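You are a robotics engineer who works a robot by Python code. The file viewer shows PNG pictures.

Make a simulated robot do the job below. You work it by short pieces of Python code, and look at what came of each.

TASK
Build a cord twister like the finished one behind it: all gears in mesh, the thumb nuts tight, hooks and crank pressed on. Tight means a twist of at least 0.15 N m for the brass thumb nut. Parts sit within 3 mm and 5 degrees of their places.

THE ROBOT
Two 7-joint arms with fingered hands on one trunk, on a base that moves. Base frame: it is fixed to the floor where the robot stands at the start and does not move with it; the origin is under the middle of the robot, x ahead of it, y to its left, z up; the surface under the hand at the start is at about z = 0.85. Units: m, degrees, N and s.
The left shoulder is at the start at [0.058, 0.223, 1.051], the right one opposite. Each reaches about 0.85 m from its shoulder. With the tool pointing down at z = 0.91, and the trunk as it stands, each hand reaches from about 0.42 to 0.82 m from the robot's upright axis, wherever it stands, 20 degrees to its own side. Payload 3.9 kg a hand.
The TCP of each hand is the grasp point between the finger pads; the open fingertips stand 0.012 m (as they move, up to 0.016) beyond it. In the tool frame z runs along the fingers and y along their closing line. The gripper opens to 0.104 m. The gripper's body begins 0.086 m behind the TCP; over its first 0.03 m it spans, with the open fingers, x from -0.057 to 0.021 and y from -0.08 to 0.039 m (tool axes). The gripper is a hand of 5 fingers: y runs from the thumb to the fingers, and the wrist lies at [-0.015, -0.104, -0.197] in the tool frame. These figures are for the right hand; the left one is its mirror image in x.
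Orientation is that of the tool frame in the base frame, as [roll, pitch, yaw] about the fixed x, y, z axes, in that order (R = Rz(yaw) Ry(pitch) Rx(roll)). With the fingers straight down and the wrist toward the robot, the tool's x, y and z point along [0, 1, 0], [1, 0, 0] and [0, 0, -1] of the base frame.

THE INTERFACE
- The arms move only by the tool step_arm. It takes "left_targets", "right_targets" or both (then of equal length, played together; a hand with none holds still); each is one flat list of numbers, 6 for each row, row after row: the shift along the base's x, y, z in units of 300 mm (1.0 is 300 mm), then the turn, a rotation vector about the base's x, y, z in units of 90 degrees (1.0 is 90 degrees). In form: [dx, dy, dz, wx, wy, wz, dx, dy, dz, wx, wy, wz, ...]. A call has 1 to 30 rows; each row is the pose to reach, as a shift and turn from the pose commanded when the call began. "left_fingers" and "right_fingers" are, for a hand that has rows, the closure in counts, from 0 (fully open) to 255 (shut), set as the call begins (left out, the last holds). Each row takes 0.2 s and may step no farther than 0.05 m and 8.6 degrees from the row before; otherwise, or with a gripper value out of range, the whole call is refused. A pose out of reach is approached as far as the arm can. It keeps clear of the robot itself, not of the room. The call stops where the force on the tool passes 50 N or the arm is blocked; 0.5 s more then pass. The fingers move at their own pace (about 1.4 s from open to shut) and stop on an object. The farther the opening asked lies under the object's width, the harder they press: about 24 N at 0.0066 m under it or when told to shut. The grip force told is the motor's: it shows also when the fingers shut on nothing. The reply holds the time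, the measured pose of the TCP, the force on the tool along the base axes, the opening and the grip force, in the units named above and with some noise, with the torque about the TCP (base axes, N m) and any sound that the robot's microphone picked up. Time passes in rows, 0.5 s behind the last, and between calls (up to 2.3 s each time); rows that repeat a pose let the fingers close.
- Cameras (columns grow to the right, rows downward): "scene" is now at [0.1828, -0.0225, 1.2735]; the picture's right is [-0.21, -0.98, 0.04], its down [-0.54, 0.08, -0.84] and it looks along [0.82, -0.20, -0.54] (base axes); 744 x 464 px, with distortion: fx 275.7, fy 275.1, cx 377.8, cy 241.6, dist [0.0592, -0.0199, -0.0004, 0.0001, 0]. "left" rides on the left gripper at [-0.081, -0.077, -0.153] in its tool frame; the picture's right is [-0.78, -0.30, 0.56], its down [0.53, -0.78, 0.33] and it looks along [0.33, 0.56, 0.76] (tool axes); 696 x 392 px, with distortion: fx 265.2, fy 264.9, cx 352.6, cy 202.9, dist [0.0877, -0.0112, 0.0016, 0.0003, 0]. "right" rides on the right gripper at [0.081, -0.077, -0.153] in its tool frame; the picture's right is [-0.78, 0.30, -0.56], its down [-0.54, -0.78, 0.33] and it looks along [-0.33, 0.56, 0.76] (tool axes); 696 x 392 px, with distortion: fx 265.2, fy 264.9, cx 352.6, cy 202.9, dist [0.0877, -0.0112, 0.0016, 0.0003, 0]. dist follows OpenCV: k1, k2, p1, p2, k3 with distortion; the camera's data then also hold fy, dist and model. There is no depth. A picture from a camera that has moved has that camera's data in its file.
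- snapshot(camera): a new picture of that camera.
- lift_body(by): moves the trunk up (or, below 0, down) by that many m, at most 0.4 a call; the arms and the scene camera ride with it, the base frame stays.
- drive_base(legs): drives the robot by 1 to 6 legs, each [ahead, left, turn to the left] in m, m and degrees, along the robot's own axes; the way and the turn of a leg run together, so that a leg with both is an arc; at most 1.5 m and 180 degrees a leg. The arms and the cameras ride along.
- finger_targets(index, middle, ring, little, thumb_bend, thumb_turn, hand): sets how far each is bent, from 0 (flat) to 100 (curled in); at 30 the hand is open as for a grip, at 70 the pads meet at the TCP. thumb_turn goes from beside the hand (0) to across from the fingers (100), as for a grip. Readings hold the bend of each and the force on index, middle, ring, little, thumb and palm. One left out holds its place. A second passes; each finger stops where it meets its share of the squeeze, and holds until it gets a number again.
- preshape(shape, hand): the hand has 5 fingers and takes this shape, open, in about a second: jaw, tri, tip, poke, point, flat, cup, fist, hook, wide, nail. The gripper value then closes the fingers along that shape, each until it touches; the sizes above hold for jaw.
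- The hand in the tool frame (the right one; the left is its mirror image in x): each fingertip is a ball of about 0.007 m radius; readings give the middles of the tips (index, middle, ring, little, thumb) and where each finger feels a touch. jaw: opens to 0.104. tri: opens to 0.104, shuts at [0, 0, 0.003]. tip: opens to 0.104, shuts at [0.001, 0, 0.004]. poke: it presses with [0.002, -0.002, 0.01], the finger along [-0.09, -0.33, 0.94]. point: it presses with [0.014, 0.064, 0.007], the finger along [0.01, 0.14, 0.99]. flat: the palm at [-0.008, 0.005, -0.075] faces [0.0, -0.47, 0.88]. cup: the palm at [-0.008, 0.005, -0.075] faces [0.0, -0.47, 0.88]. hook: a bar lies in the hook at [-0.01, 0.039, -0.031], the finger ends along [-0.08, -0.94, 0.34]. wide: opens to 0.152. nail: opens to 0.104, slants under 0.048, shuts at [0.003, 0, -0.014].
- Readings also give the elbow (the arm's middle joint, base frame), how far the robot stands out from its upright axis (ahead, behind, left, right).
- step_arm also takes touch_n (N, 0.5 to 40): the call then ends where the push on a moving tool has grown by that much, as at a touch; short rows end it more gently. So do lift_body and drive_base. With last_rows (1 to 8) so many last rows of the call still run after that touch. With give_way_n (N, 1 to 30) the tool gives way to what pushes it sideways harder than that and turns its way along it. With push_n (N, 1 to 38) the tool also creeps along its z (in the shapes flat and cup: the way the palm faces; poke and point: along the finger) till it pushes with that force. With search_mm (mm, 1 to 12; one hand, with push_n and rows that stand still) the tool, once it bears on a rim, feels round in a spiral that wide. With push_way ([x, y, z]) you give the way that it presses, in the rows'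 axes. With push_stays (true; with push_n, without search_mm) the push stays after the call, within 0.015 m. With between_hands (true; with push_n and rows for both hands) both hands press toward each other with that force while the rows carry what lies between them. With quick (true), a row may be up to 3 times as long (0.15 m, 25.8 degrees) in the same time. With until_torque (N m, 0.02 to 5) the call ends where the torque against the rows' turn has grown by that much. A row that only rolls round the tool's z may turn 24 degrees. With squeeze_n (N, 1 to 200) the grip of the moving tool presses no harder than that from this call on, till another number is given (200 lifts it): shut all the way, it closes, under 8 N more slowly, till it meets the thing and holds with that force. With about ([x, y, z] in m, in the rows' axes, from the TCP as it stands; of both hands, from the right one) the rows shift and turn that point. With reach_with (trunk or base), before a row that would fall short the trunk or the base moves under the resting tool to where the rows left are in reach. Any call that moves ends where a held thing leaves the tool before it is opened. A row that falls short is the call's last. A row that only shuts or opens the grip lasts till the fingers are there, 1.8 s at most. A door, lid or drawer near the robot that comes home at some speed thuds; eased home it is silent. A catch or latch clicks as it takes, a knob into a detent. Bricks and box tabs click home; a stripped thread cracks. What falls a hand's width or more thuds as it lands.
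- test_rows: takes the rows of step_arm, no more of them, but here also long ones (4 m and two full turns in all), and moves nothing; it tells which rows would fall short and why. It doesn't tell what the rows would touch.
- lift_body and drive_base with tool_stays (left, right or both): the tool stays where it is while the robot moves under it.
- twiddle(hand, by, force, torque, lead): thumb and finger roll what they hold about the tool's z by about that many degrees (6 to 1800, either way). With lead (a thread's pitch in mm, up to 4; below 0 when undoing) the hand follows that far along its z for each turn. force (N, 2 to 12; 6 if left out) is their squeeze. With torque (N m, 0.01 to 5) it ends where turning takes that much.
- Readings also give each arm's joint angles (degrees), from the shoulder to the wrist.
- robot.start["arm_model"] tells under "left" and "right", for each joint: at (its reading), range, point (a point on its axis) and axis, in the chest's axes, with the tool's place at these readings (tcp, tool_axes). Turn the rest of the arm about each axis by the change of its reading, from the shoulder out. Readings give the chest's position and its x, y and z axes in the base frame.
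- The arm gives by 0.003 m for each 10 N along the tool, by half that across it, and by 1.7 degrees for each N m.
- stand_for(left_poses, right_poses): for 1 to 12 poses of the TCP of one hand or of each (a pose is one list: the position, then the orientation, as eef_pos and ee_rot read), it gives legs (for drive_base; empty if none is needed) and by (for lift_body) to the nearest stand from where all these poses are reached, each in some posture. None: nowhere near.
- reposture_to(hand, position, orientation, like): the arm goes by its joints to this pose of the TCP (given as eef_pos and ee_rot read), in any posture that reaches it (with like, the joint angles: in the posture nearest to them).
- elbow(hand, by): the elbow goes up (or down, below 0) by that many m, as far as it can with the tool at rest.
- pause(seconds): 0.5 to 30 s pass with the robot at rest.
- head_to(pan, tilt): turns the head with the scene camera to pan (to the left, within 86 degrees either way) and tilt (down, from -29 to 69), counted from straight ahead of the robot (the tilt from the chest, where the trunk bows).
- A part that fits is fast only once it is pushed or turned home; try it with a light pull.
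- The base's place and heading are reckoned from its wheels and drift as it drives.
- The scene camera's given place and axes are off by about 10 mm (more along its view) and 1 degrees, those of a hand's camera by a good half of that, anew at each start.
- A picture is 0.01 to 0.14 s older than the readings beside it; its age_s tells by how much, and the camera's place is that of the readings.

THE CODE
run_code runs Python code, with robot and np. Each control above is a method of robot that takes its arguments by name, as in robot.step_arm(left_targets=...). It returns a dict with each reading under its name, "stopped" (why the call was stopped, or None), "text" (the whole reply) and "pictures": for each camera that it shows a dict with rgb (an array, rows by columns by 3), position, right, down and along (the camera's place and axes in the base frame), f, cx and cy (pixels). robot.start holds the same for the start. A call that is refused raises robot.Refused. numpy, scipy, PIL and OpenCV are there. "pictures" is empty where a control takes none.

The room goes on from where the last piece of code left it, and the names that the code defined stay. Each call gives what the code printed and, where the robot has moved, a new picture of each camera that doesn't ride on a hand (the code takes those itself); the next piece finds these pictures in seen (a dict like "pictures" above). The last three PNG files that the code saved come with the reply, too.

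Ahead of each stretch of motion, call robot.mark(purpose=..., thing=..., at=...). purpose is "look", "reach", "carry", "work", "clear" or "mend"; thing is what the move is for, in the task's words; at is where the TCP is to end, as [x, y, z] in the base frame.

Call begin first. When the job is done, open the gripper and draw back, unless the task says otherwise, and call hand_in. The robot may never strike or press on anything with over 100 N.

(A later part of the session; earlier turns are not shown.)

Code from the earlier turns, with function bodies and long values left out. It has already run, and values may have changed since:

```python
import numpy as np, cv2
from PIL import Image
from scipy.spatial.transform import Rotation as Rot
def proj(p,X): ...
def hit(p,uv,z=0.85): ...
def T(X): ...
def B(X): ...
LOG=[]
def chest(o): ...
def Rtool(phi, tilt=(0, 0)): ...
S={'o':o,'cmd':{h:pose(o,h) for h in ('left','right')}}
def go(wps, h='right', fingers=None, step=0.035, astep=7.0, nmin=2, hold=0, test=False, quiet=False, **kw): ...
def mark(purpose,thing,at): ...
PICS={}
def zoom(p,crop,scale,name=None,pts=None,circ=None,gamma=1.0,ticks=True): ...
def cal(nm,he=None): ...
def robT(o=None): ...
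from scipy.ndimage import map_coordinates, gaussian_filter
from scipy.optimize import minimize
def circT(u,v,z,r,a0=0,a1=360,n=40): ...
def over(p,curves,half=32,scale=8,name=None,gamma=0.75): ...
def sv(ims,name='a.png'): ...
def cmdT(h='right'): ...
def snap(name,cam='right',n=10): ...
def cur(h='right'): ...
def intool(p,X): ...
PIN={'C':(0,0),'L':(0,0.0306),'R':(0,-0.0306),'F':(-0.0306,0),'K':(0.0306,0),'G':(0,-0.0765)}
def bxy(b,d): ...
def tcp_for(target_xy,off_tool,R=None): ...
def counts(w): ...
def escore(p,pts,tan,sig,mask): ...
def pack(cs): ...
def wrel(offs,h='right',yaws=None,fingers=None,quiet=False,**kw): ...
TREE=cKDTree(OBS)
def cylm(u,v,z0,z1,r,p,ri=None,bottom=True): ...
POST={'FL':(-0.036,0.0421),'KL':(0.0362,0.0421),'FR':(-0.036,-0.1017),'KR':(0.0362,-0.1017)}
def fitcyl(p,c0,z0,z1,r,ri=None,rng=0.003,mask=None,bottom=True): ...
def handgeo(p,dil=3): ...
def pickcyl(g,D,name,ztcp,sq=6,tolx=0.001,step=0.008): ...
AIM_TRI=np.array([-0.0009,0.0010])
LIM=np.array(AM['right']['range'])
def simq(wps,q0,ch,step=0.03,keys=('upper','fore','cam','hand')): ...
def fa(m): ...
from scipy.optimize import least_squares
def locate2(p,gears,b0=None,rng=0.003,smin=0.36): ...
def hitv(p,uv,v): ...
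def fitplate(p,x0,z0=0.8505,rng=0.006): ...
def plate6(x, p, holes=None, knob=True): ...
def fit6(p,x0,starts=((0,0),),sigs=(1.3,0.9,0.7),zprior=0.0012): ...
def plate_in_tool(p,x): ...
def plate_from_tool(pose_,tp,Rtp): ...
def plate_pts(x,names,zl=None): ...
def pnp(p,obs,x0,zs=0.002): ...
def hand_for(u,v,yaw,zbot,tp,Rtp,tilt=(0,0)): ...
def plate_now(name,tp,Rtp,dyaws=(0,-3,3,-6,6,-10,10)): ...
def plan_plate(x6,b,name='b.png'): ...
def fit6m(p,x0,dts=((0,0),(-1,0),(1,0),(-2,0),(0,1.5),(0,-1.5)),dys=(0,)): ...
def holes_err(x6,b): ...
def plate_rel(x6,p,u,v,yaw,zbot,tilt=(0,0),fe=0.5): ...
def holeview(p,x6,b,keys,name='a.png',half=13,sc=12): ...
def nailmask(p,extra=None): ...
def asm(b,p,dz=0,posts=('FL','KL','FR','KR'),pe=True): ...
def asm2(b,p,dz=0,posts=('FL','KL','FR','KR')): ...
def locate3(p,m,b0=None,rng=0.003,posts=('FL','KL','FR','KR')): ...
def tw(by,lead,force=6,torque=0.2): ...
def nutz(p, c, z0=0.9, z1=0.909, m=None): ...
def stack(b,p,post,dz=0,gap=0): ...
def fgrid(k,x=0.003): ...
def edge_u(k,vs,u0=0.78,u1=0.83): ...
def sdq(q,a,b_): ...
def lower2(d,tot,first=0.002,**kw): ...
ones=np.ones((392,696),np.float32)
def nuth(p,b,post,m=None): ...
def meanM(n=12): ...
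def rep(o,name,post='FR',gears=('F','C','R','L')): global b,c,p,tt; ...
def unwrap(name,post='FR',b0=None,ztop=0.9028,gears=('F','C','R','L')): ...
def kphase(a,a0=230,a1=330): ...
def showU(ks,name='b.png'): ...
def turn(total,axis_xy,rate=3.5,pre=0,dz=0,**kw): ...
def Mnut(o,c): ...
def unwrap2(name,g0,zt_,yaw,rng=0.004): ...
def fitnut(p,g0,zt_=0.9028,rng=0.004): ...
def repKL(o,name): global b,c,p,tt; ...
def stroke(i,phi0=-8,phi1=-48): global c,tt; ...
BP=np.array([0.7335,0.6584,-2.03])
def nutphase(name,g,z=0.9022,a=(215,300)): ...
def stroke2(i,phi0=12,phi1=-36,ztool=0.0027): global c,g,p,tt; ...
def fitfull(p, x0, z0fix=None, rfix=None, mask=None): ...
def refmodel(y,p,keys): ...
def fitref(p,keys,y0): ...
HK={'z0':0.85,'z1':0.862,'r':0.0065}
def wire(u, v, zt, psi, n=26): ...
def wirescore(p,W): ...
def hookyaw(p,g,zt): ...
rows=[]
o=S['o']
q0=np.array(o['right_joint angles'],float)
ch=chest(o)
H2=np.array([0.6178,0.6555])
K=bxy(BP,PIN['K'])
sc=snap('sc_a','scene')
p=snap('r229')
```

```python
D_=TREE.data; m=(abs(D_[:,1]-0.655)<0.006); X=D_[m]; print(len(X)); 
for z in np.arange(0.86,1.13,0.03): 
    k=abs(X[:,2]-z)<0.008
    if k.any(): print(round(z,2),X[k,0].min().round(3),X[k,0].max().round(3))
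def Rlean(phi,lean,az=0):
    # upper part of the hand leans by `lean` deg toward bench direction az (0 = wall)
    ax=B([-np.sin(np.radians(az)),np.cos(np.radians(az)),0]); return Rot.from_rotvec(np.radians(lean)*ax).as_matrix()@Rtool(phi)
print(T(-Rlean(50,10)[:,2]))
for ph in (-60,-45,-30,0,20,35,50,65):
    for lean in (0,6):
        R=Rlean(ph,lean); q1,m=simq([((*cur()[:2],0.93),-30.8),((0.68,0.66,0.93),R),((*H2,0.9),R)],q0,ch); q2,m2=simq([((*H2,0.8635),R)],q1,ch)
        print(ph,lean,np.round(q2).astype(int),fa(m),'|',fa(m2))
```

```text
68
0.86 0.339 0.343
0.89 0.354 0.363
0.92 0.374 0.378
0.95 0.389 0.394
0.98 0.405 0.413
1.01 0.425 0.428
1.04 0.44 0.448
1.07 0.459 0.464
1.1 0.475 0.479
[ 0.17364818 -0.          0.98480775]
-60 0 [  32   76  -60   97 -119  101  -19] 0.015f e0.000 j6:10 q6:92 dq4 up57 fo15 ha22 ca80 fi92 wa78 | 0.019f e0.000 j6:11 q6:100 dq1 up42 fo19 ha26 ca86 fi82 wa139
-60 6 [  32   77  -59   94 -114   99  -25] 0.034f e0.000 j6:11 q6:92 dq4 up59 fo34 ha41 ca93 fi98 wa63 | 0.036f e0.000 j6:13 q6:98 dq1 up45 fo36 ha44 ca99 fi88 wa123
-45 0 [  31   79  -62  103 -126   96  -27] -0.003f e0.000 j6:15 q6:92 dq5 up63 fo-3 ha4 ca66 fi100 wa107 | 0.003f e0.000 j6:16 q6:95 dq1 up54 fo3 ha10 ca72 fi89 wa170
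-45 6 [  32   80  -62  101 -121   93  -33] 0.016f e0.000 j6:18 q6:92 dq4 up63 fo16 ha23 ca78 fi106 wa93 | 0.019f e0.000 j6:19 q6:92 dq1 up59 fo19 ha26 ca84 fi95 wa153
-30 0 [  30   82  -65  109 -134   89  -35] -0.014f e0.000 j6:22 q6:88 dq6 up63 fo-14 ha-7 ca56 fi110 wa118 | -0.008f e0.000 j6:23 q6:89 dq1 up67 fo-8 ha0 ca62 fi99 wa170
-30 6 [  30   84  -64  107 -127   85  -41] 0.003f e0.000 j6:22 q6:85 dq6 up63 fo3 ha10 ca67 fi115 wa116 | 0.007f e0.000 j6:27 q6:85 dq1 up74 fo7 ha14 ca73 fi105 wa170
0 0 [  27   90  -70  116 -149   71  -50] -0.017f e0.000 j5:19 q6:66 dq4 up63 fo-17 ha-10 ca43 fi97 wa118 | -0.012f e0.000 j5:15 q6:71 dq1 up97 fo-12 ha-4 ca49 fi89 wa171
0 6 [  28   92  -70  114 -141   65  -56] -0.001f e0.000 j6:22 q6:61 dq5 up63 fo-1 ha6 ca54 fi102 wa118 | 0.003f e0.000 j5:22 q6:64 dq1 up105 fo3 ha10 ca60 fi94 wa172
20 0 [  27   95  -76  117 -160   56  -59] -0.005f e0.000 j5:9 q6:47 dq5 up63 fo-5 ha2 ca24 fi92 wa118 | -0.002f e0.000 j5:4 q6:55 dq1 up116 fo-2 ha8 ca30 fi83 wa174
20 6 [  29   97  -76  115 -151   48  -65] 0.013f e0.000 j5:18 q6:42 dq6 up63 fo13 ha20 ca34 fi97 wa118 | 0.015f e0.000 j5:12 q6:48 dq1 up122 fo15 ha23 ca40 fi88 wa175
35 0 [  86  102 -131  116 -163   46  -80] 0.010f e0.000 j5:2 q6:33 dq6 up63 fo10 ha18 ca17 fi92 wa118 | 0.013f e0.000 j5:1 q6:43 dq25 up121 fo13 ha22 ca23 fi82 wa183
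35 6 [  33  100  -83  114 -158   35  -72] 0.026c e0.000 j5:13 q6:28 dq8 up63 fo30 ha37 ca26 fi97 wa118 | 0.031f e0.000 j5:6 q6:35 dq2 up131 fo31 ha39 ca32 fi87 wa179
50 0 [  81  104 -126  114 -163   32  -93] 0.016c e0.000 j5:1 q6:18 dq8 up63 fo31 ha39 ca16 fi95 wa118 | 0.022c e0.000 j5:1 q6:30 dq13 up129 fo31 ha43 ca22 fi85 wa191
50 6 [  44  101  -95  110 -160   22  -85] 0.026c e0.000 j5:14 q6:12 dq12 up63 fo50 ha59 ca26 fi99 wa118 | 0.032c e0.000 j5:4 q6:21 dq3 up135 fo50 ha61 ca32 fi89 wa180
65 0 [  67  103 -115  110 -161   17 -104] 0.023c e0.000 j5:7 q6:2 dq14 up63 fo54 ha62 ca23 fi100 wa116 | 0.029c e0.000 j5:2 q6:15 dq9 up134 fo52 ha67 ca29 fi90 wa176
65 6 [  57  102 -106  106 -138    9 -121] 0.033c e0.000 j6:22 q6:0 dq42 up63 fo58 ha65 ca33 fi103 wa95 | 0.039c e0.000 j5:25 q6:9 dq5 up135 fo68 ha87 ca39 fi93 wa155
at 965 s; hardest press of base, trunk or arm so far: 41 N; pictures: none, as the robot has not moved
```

```python
sc=PICS['sc_a']; print(T(hit(sc,[(333,171.5),(430,209),(525,246)],1.116)).round(3))
for ph in (-60,-66,-72,-78):
    for lean in (0,3):
        R=Rlean(ph,lean); q1,m=simq([((*cur()[:2],0.93),-30.8),((0.65,0.67,0.93),Rlean(ph*0.85,lean)),((*H2,0.905),R)],q0,ch); q2,m2=simq([((*H2,0.8635),R)],q1,ch)
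        print(ph,lean,np.round(q2).astype(int),fa(m),'|',fa(m2))
p=cal('r229'); g,s=fitcyl(p,H2,**HK,rng=0.005,mask=ones); print(g,s,hookyaw(p,g,0.862)); print(edge_u('r229',[0.6,0.75,0.8,0.85]))
```

```text
[[0.499 0.917 1.116]
 [0.502 0.683 1.116]
 [0.501 0.511 1.116]]
-60 0 [  32   76  -60   97 -119  101  -19] 0.013f e0.000 j6:10 q6:92 dq5 up59 fo13 ha20 ca77 fi94 wa113 | 0.018f e0.000 j6:11 q6:100 dq1 up42 fo18 ha25 ca84 fi82 wa139
-60 3 [  32   76  -59   96 -117  100  -22] 0.023f e0.000 j6:10 q6:92 dq5 up61 fo23 ha30 ca84 fi97 wa110 | 0.026f e0.000 j6:12 q6:99 dq1 up44 fo26 ha33 ca91 fi85 wa131
-66 0 [  32   75  -59   95 -117  102  -16] 0.022f e0.000 j6:8 q6:92 dq5 up55 fo22 ha29 ca84 fi91 wa109 | 0.025f e0.000 j6:10 q6:102 dq1 up38 fo25 ha33 ca91 fi80 wa128
-66 3 [  32   75  -58   93 -114  101  -19] 0.032f e0.000 j6:8 q6:92 dq5 up56 fo32 ha39 ca91 fi94 wa105 | 0.034f e0.000 j6:10 q6:101 dq1 up40 fo34 ha42 ca97 fi83 wa120
-72 0 [  32   74  -57   92 -114  103  -12] 0.031f e0.000 j6:6 q6:92 dq5 up51 fo31 ha38 ca91 fi89 wa103 | 0.034f e0.000 j6:8 q6:103 dq1 up34 fo34 ha42 ca97 fi78 wa117
-72 3 [  33   74  -57   91 -112  103  -15] 0.041f e0.000 j6:6 q6:92 dq5 up52 fo41 ha48 ca98 fi93 wa97 | 0.035u e0.000 j6:9 q6:102 dq1 up35 fo43 ha51 ca104 fi81 wa108
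-78 0 [  32   73  -56   90 -111  105   -9] 0.041f e0.000 j6:5 q6:92 dq5 up47 fo41 ha48 ca98 fi88 wa95 | 0.031u e0.000 j6:7 q6:104 dq1 up31 fo42 ha51 ca104 fi77 wa106
-78 3 [  33   73  -56   88 -109  104  -12] 0.048u e0.000 j6:5 q6:92 dq5 up48 fo50 ha58 ca105 fi91 wa87 | 0.032u e0.000 j6:7 q6:104 dq1 up32 fo49 ha60 ca111 fi80 wa98
[0.6220858  0.65792221] 0.6082055298983263 (111.0, 0.5, -69.0, 0.466)
[0.8232, 0.82, 0.8184, 0.8172]
at 965 s; hardest press of base, trunk or arm so far: 41 N; pictures: none, as the robot has not moved
```

```python
H2=np.array([0.6221,0.6579]); AIM=AIM_TRI
mark('clear','thumb nut',(*cur()[:2],0.928))
o=wrel([(0,0,0),(0,0,0),(0,0,0.003),(0,0,0.012),(-0.002,0,0.024)],fingers=counts(0.027),squeeze_n=6)
if not o['stopped']:
    R=Rtool(-72); xy=tcp_for(H2,AIM,R)
    mark('reach','hook',(*xy,0.8635))
    o=go([((0.665,0.682,0.93),-56),((xy[0]+0.004,xy[1]+0.002,0.915),-71),((*xy,0.902),-72)],fingers=counts(0.023),step=0.02,astep=6)
    p=snap('r230'); g,s=fitcyl(p,H2,**HK,rng=0.005,mask=ones); print(g,s,intool(p,(*g,0.86)))
    sv([over(p,cylm(*g,0.85,0.862,0.0065,p),50,7)]); Image.fromarray(p['rgb']).resize((1392,784),Image.BICUBIC).save('b.png')
```

```text
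pos [0.6982 0.705  0.9288] read [-0.6  0.  -0.4] cmd [-2.  -0.  -0.6] phi -31.1 z [0.001 0.003] F [-0.1 -0.1 -0.6] M [-0.03  0.02  0.03] open 0.0272 ff [0.0, 0.1, 0.0, 0.1, 0.0, 0.0]
  q [39, 80, -58, 94, -130, 94, -54] clr 0.06 fore elb [0.584 0.457 1.219] t 967.8
pos [0.6233 0.6593 0.9023] read [ 0.4  0.7 -0.3] cmd [-0.7 -0.2 -0.3] phi -72.4 z [-0.     0.004] F [-0.4  0.2  0.2] M [-0.01  0.01 -0.03] open 0.0217 ff [0.0, 0.0, 0.1, 0.1, 0.1, 0.0]
  q [34, 77, -55, 95, -112, 108, -13] clr 0.037 fore elb [0.58  0.467 1.199] t 970.0
[0.62145631 0.65939578] 0.5328716233379052 [-0.00178212 -0.00047394  0.04226441]
at 970 s; hardest press of base, trunk or arm so far: 41 N; pictures: scene, a.png, b.png
```

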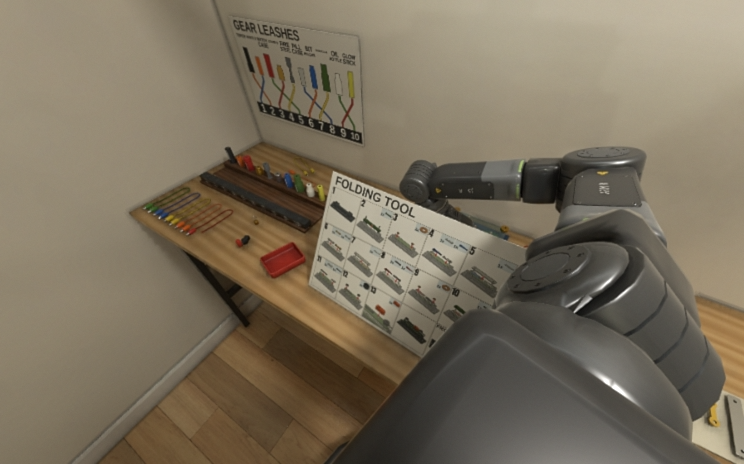

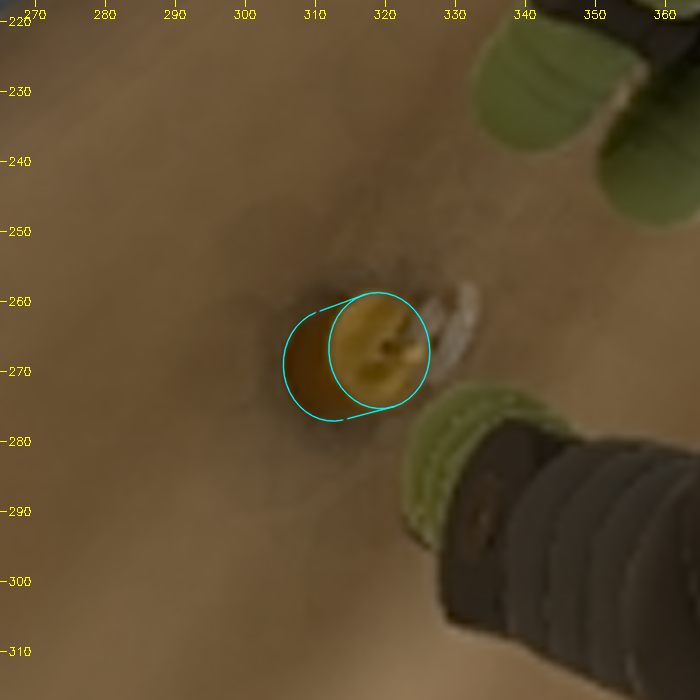

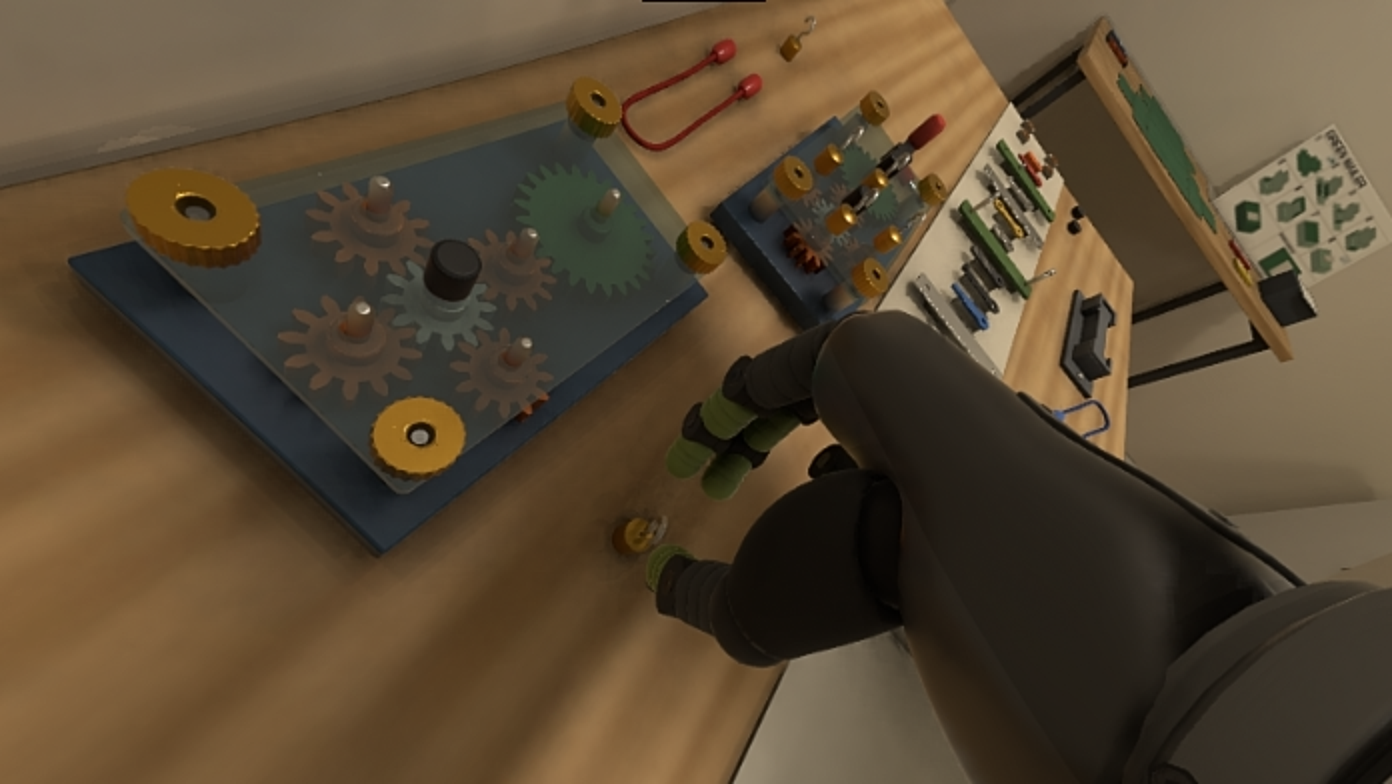

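```python
def topmodel(y,p,keys,hz=None):
    b=y[:3]; dz=y[3]; cs=[]
    for k in keys:
        if k in POST: cs+=cylm(*bxy(b,POST[k]),0.8944+dz,0.9024+dz,0.011,p,0.0032)
        elif k=='C': cs+=cylm(*bxy(b,PIN[k]),0.8915+dz,0.9056+dz,0.007,p)
        else: z=(hz or {}).get(k,0.9055); cs+=cylm(*bxy(b,PIN[k]),z+dz-0.012,z+dz,0.0065,p)
    return cs
def loctop(p,keys,b0=None,rng=0.004,mask=None,dz0=0.0):
    b0=np.r_[(BP if b0 is None else b0)[:3],dz0]; m=handgeo(p) if mask is None else mask; sc=np.array([4e-4,4e-4,0.3,5e-4])
    k=pack(topmodel(b0,p,keys)); st=0.001
    c=sorted([(escore(p,k[0]+[du,dv,0],k[1],1.1,m),du,dv) for du in np.arange(-rng,rng+1e-6,st) for dv in np.arange(-rng,rng+1e-6,st)],reverse=True); y0=b0+[c[0][1],c[0][2],0,0]
    for sig in (1.0,0.65):
        def f(x):
            y=y0+x*sc; k=pack(topmodel(y,p,keys)); return -escore(p,k[0],k[1],sig,m)/len(k[0])+2e-3*((y[3]-dz0)/0.0015)**2+2e-3*((y[2]-b0[2])/0.7)**2
        r=minimize(f,np.zeros(4),method='Nelder-Mead',options=dict(initial_simplex=np.vstack([np.zeros(4),np.eye(4)*1.5]),xatol=0.03,fatol=1e-6,maxiter=800)); y0=y0+r.x*sc
    return y0,-r.fun,topmodel(y0,p,keys)
p=cal('r230'); y,s,cs=loctop(p,['KL','FL','KR','FR','C'],rng=0.006); print(y.round(4),s)
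b,cs2,msg=locate2(p,['L','K','F','R','G'],y[:3]); print(b.round(4),msg)
for k in 'LKFRG': cs.append(circT(*bxy(y,PIN[k]),0.9015+y[3],0.003))
zoom(p,(130,70,330,210),7,'a.png',circ=[proj(p,B(c)) for c in cs],gamma=0.75); zoom(p,(130,70,330,210),7,'b.png',gamma=0.75)
```

```text
[ 0.7326  0.6597 -1.8174 -0.0011] 0.6269187322611639
[ 0.7323  0.6599 -1.8242 -0.001 ]  L0.34 K0.35 F0.38 R0.33 G0.27 res 0.07
at 970 s; hardest press of base, trunk or arm so far: 41 N; pictures: a.png, b.png
```

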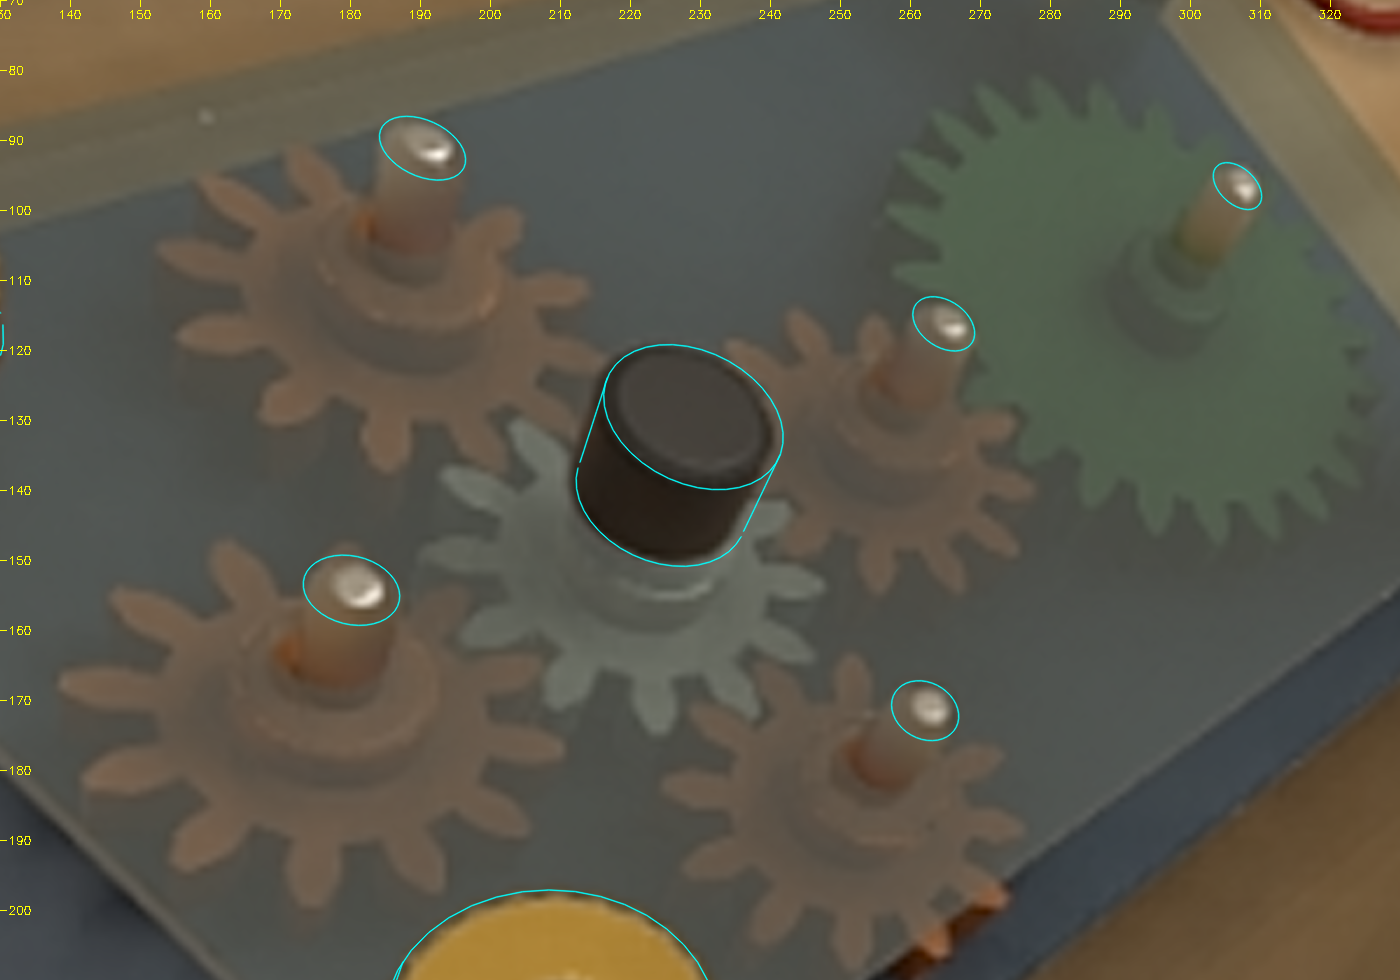

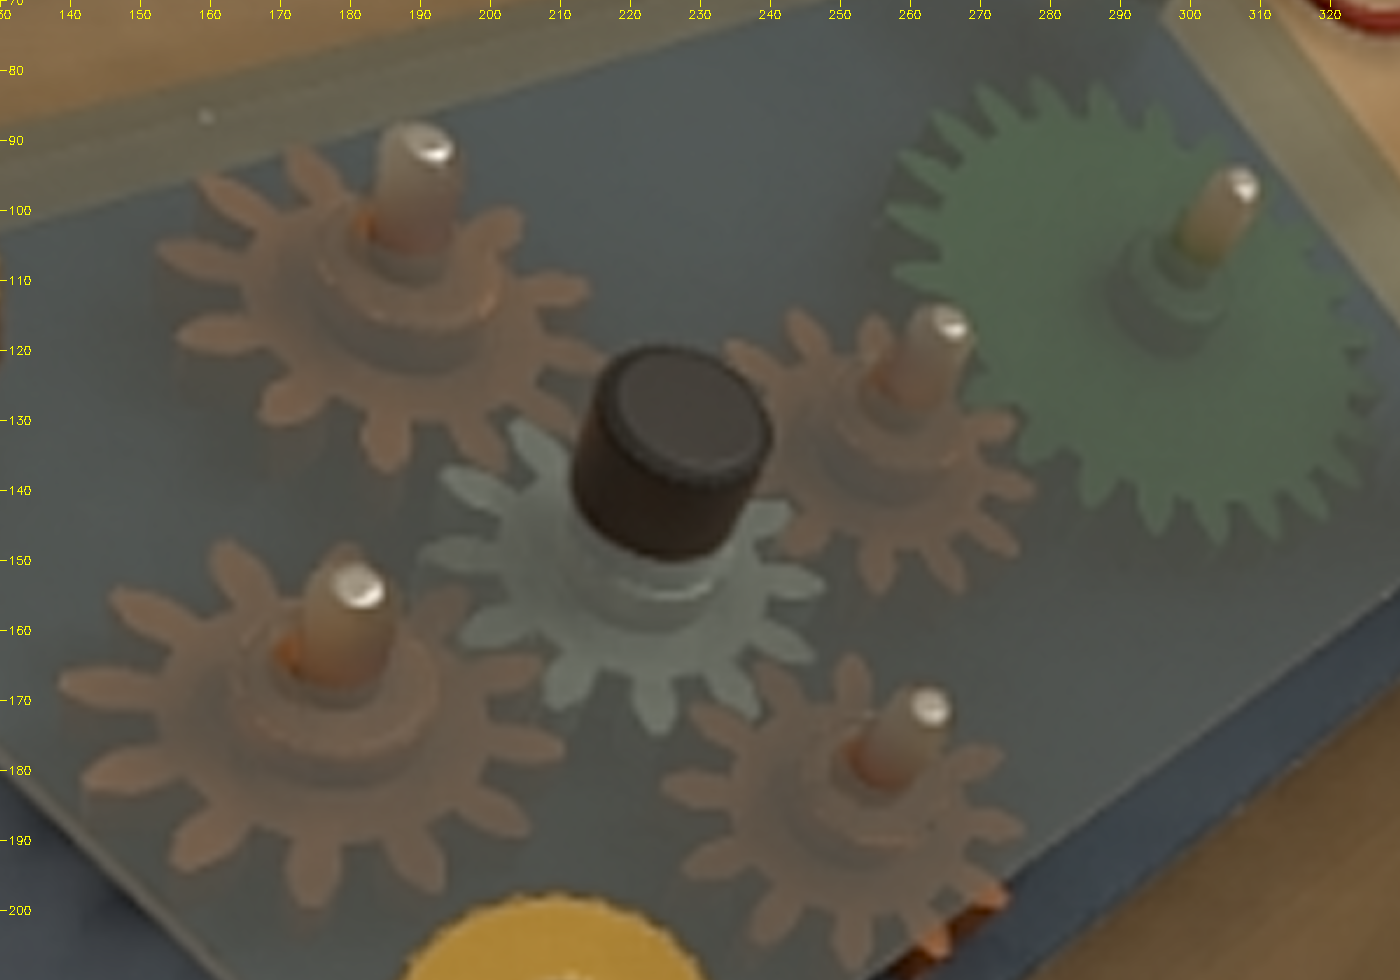

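```python
BP=np.array([0.7325,0.6598,-1.82])
g=np.array([0.62146,0.6594])
g,ok,p,zt=pickcyl(g,HK,('r230','r231','r232'),0.8632,sq=6); print(ok,zt)
```

```text
pos [0.6223 0.6597 0.8633] read [-0.4  0.7 -0.7] cmd [-1.   0.6 -0.4] phi -72.3 z [0.001 0.001] F [ 0.6 -0.7 -0.1] M [-0.01 -0.01  0.  ] open 0.0217 ff [0.0, 0.1, 0.0, 0.0, 0.0, 0.1]
  q [32, 73, -57, 91, -114, 104, -13] clr 0.032 upper elb [0.576 0.475 1.18 ] t 972.2
[0.62171289 0.65856222] 0.59 [-0.00091107  0.00086402  0.0040874 ]
pos [0.6224 0.6601 0.8636] read [-0.5  0.3 -0.9] cmd [-1.1  0.2 -0.6] phi -72.3 z [0.001 0.003] F [0.1 0.3 0.9] M [0.04 0.02 0.01] open 0.0035 ff [2.5, 3.0, 0.0, 0.1, 4.8, 0.0]
  q [32, 73, -57, 91, -114, 104, -13] clr 0.032 upper elb [0.576 0.475 1.18 ] t 973.7
[0.0091, 0.0077, 0.0034] [0.0014, -0.0105, 0.003] [[0.0045, 0.0045, 0.0028], [-0.0049, 0.0055, 0.0041], None, None, [0.0004, -0.0049, 0.0027]]
top below tcp 0.0013 [-0.00461893  0.00467701  0.00155427] 0.33
True 0.0013410037571252031
at 974 s; hardest press of base, trunk or arm so far: 41 N; pictures: scene, a.png
```

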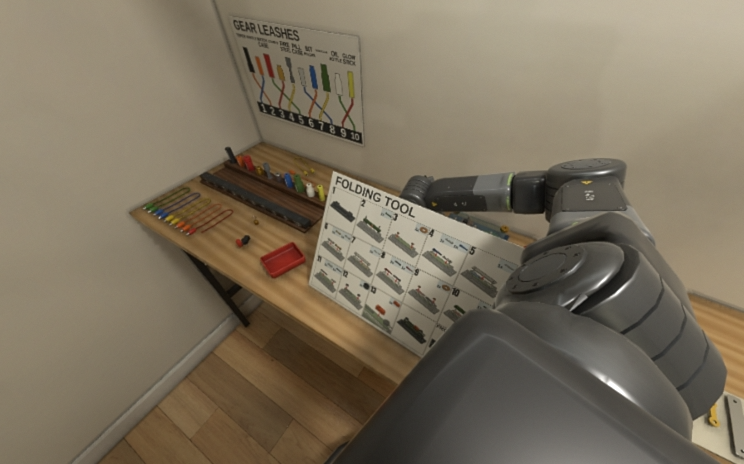

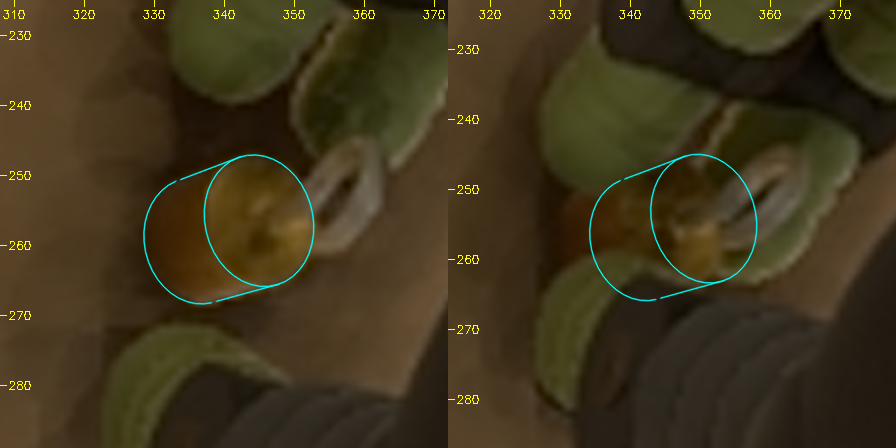

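```python
def touchc(o,r=0.0061):
    t=o.get('right_touch'); P=np.array([t[i] for i in (0,1,4) if t[i] is not None])
    return least_squares(lambda c:np.hypot(*(P[:,:2]-c).T)-r,[0,0.001]).x
p=cal('r232'); t=touchc(p['o']); print(t); P,R=p['pose']; X=T(P+R@np.array([*t,0.0015])); print(X)
cs=cylm(*X[:2],0.85,0.862,0.0065,p)+[wire(*X[:2],0.862,111)]
sv([zoom(p,(315,230,375,285),12,gamma=0.6),zoom(p,(315,230,375,285),12,gamma=0.6,circ=[proj(p,B(c)) for c in cs])])
p1=cal('r231'); g1=np.array([0.62171,0.65856]); cs=cylm(*g1,0.85,0.862,0.0065,p1)+[wire(*g1,0.862,111)]
sv([zoom(p1,(315,230,375,285),12,gamma=0.6),zoom(p1,(315,230,375,285),12,gamma=0.6,circ=[proj(p1,B(c)) for c in cs])],'b.png')
```

```text
[-0.00060582  0.00113878]
[0.62219131 0.65880376 0.86207046]
at 974 s; hardest press of base, trunk or arm so far: 41 N; pictures: a.png, b.png
```

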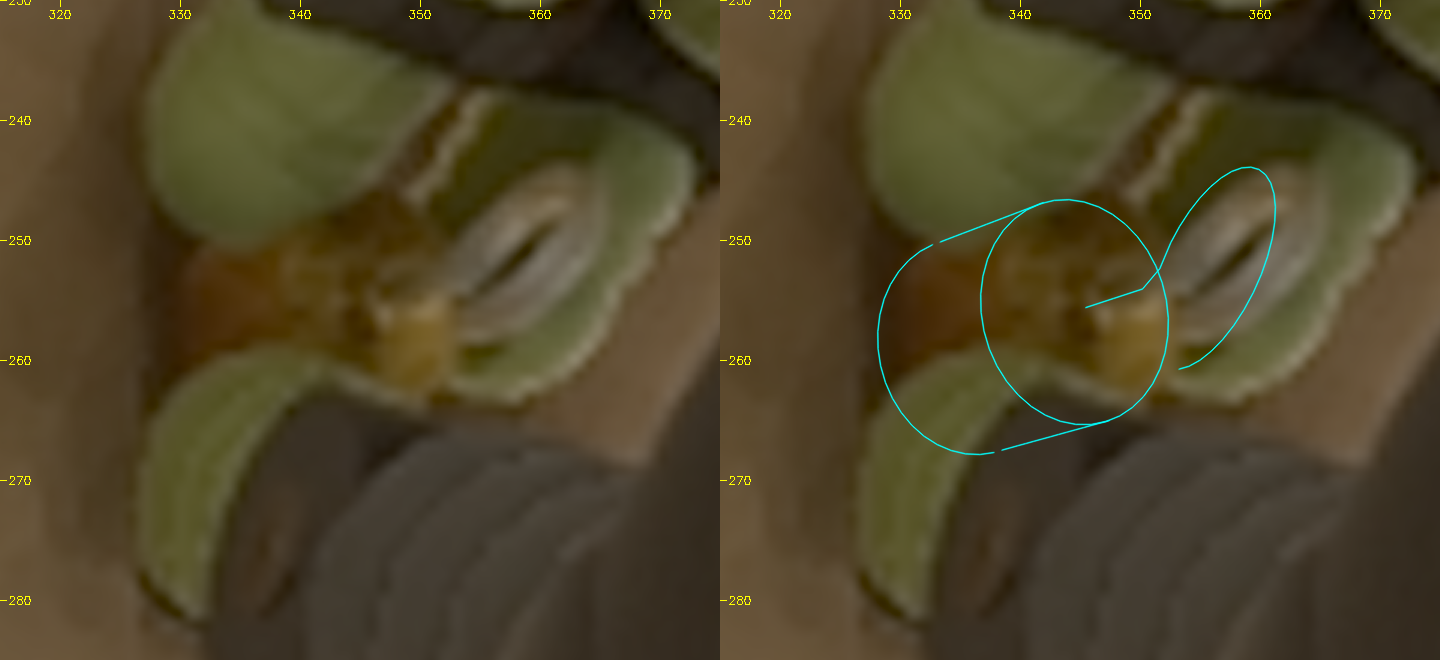

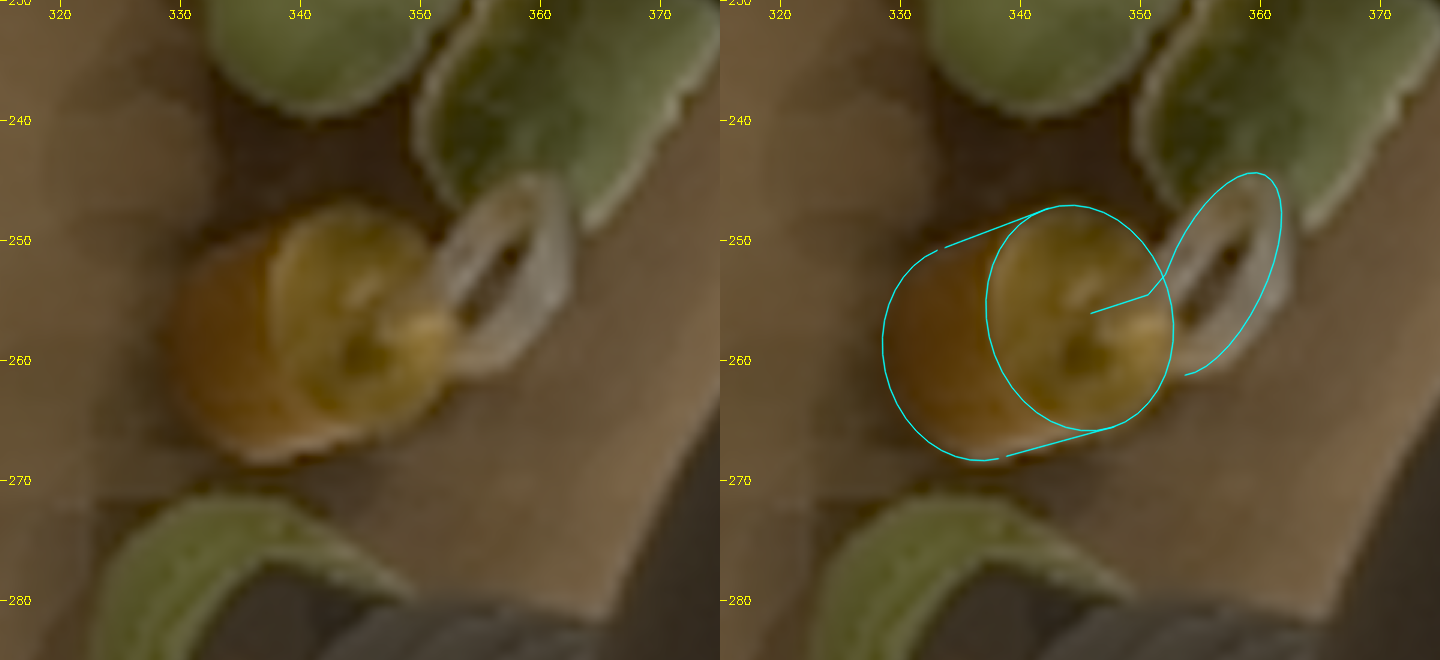

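```python
th=np.array([-0.0012,0.0016]); K=bxy(BP,PIN['K']); R=Rtool(-33); xy=tcp_for(K,th,R)
q0=np.array(S['o']['right_joint angles'],float); ch=chest(S['o'])
W=[((*cmdT()[:2],0.872),-72),((cmdT()[0]+0.012,cmdT()[1],0.905),-70),((0.665,0.659,0.93),-62),((0.735,0.658,0.932),-40),((*xy,0.923),-33)]
q,m=simq(W,q0,ch); print(np.round(q),fa(m))
mark('carry','hook',(*xy,0.907))
o=go(W,step=0.022,astep=6); print(o['right_touch'])
p=snap('r233'); Image.fromarray(p['rgb']).resize((1392,784),Image.BICUBIC).save('b.png')
y,s,cs=loctop(p,['KL','FL','C'],rng=0.004); print(y.round(4),s)
zoom(p,(270,190,400,320),8,'a.png',gamma=0.7,circ=[proj(p,B(c)) for c in cs])
```

```text
[  35.   85.  -57.   85. -127.   83.  -61.] 0.037u e0.000 j6:7 q6:83 dq6 up37 fo38 ha49 ca102 fi88 wa50
pos [0.7633 0.6582 0.9236] read [ 0.   1.7 -0.9] cmd [-1.1  2.5 -0.6] phi -33.5 z [-0.001  0.001] F [-0.6  0.1 -0.1] M [ 0.03  0.03 -0.03] open 0.0037 ff [3.0, 3.2, 0.0, 0.0, 5.2, 0.0]
  q [34, 85, -56, 85, -127, 83, -61] clr 0.047 wall elb [0.585 0.436 1.238] t 976.4
[[0.0053, 0.0053, 0.003], [-0.0054, 0.005, 0.0043], None, None, [0.0006, -0.005, 0.0022]]
[ 0.7338  0.6578 -1.3324 -0.0007] 0.5280813850441975
at 976 s; hardest press of base, trunk or arm so far: 41 N; pictures: scene, b.png, a.png
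```

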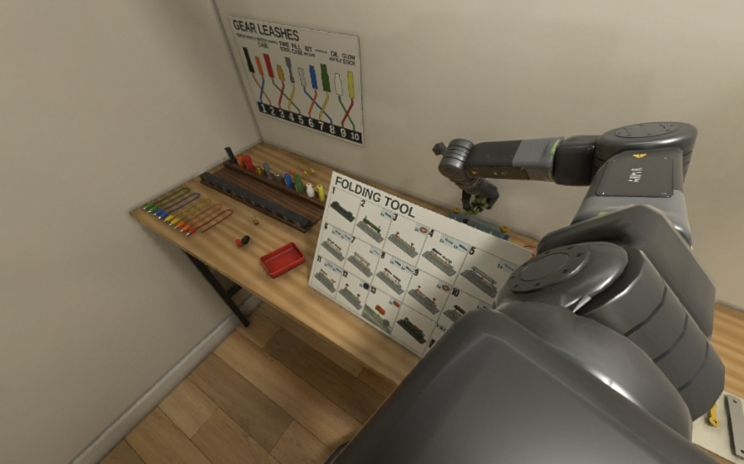

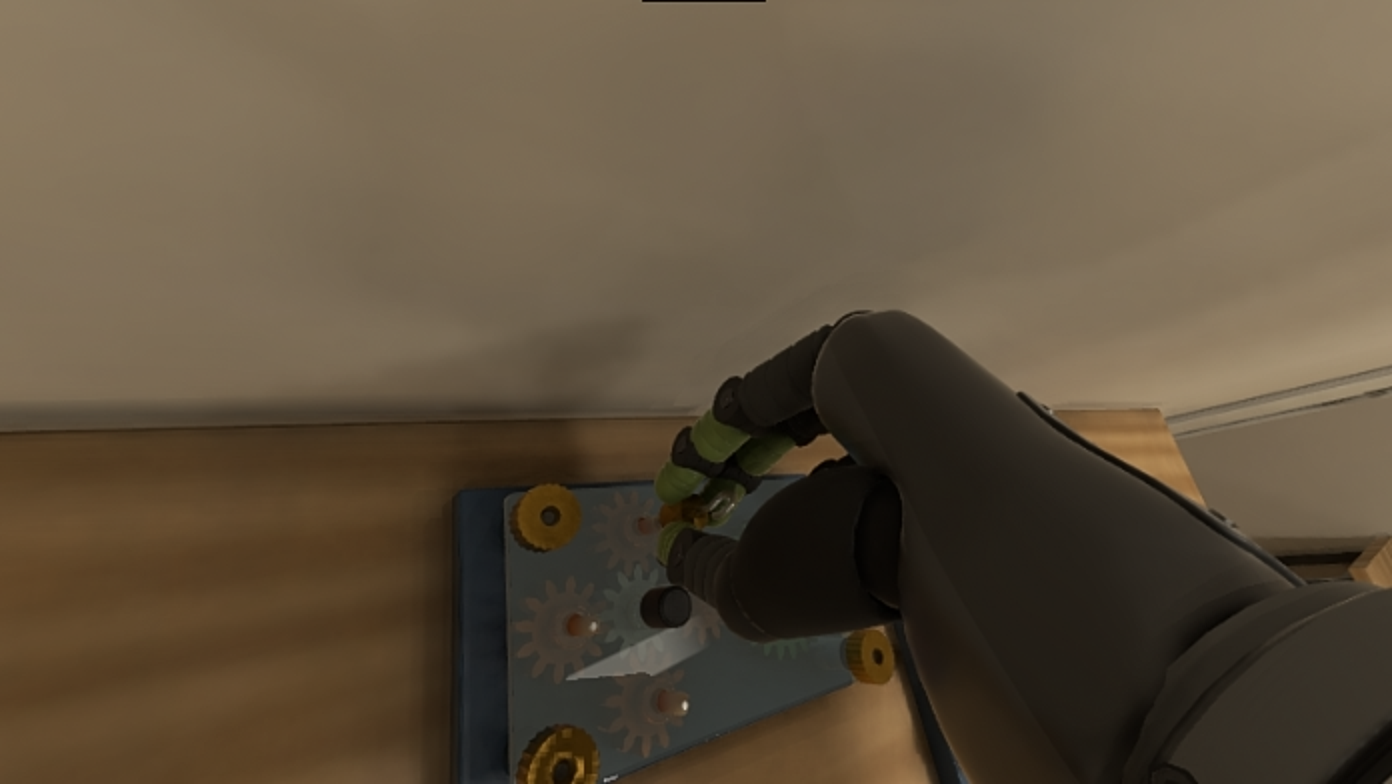

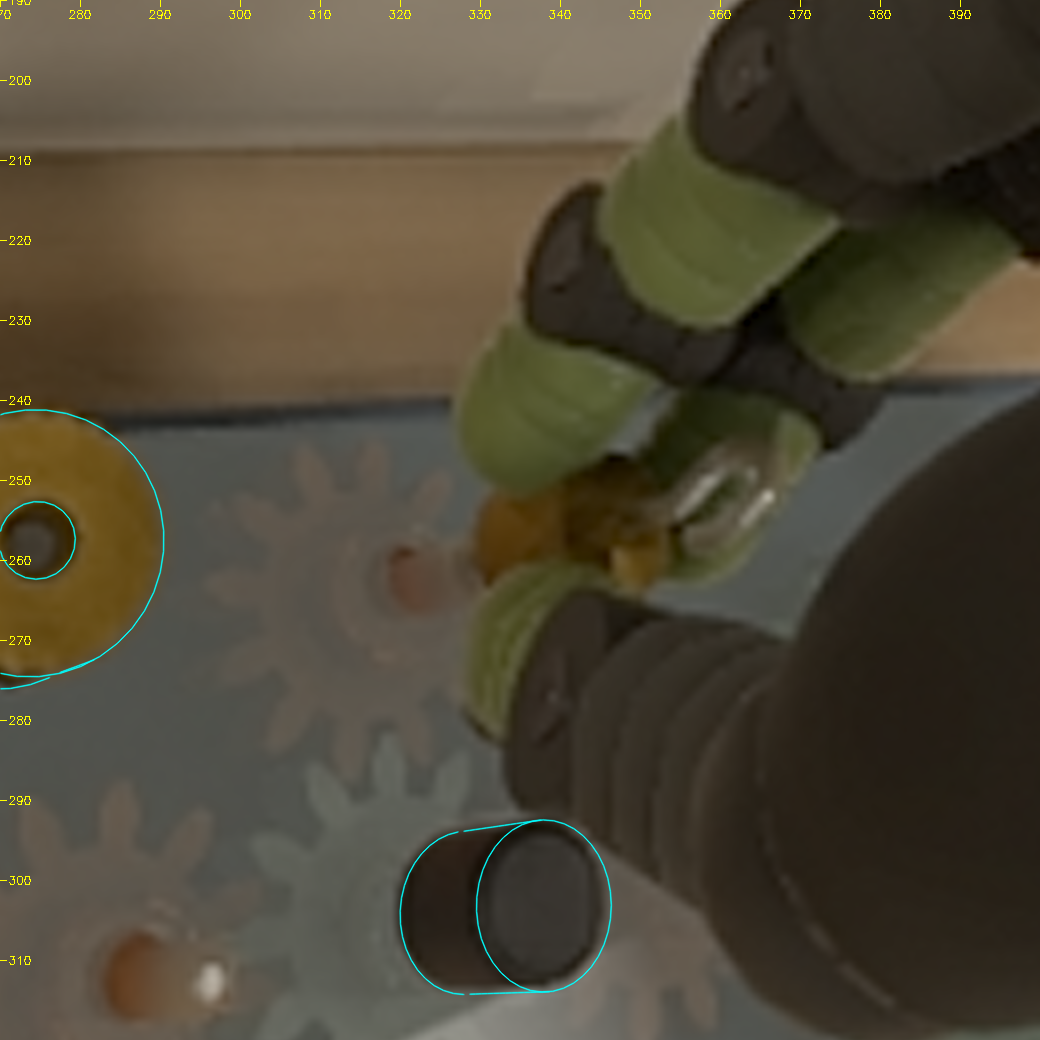

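```python
def hookmodel(p,x):
    # x: tool-frame centre of the hub top (3), lean of the hook's up-axis toward tool x, y (deg), psi (bench deg)
    P,R=p['pose']; C=T(P+R@np.array(x[:3])); up=T(R@np.array([np.tan(np.radians(x[3])),np.tan(np.radians(x[4])),-1])); up/=np.linalg.norm(up)
    Q=Rot.from_rotvec(np.cross([0,0,1],up)/max(1e-9,np.linalg.norm(np.cross([0,0,1],up)))*np.arccos(min(1,up[2]))).as_matrix()
    F=lambda A:(A-[C[0],C[1],C[2]])@Q.T+C
    return [F(c) for c in cylm(C[0],C[1],C[2]-0.012,C[2],0.0065,p)],F(wire(*C,x[5])),C,up
p=cal('r233'); ims=[zoom(p,(318,232,378,278),12,gamma=0.55)]
x=[-0.0015,0.0014,0.0012,-5,3,111+39-12]; cs,W,C,up=hookmodel(p,x); ims.append(zoom(p,(318,232,378,278),12,gamma=0.55,circ=[proj(p,B(c)) for c in cs+[W]])); sv(ims)
```

```text
at 976 s; hardest press of base, trunk or arm so far: 41 N; pictures: a.png
```

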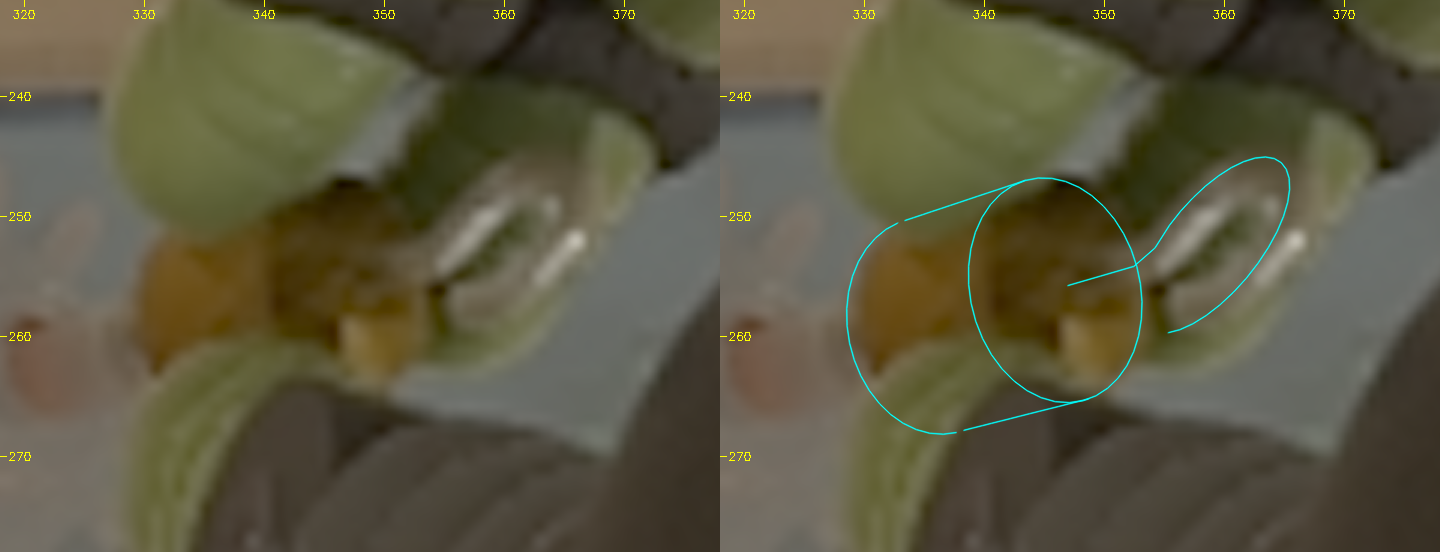

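```python
def dcurve(c,pts):
    c=np.vstack([np.linspace(a,b,8) for a,b in zip(c[:-1],c[1:])]); return np.array([np.hypot(*(c-q).T).min() for q in pts])
def fithook(p,top,bot,wi,x0,zs=0.0006):
    x0=np.array(x0,float)
    def f(x):
        cs,W,C,up=hookmodel(p,x); P=lambda c:proj(p,B(c))
        return np.r_[dcurve(P(cs[0]),top),dcurve(P(cs[1]),bot),0.7*dcurve(P(W),wi),(x[2]-x0[2])/zs*0.4]
    r=least_squares(f,x0,x_scale=[1e-3,1e-3,1e-3,3,3,10],diff_step=None,jac='3-point'); 
    r=minimize(lambda y:(f(r.x+y*[3e-4,3e-4,3e-4,1,1,4])**2).sum(),np.zeros(6),method='Nelder-Mead',options=dict(initial_simplex=np.vstack([np.zeros(6),np.eye(6)]),maxiter=600)).x*[3e-4,3e-4,3e-4,1,1,4]+r.x
    return r,np.abs(f(r)).max()
x,e=fithook(p,[(340.6,256),(341,251),(347,247),(353.3,259),(351.3,263.8)],[(329.6,257),(330.5,262),(331,252.7)],[(354.5,254.5),(357,251.5),(360,248.5),(363,246),(366,248),(366,252),(363,255.3),(359.5,258),(356.5,258.5)],[-0.0018,0.0014,0.0013,-6,3,135]); print(x.round(4),e)
cs,W,C,up=hookmodel(p,x); print(C,up,'bottom',C-0.012*up); sv([zoom(p,(318,232,378,278),12,gamma=0.55,circ=[proj(p,B(c)) for c in cs+[W]])])
y,s,cs=loctop(p,['KL','FL','FR','C'],rng=0.003); print(y.round(4),s,bxy(y,PIN['K'])); b,cs2,msg=locate2(p,['L','K','F'],y[:3]); print(b.round(4),msg,bxy(b,PIN['K']))
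```

```text
[ -0.0026   0.0021   0.0017  -6.4873   3.3131 132.5322] 0.8766898386551708
[0.7636531  0.65486365 0.92190946] [-0.01304113 -0.12627716  0.99190927] bottom [0.76380959 0.65637898 0.91000655]
[ 0.7338  0.6578 -1.3525 -0.0006] 0.38824052069516324 [0.76418206 0.65704608]
[ 0.7337  0.6583 -1.4169 -0.0002]  L0.29 K0.21 F0.27 res 0.04 [0.76410121 0.65752082]
at 976 s; hardest press of base, trunk or arm so far: 41 N; pictures: a.png
```

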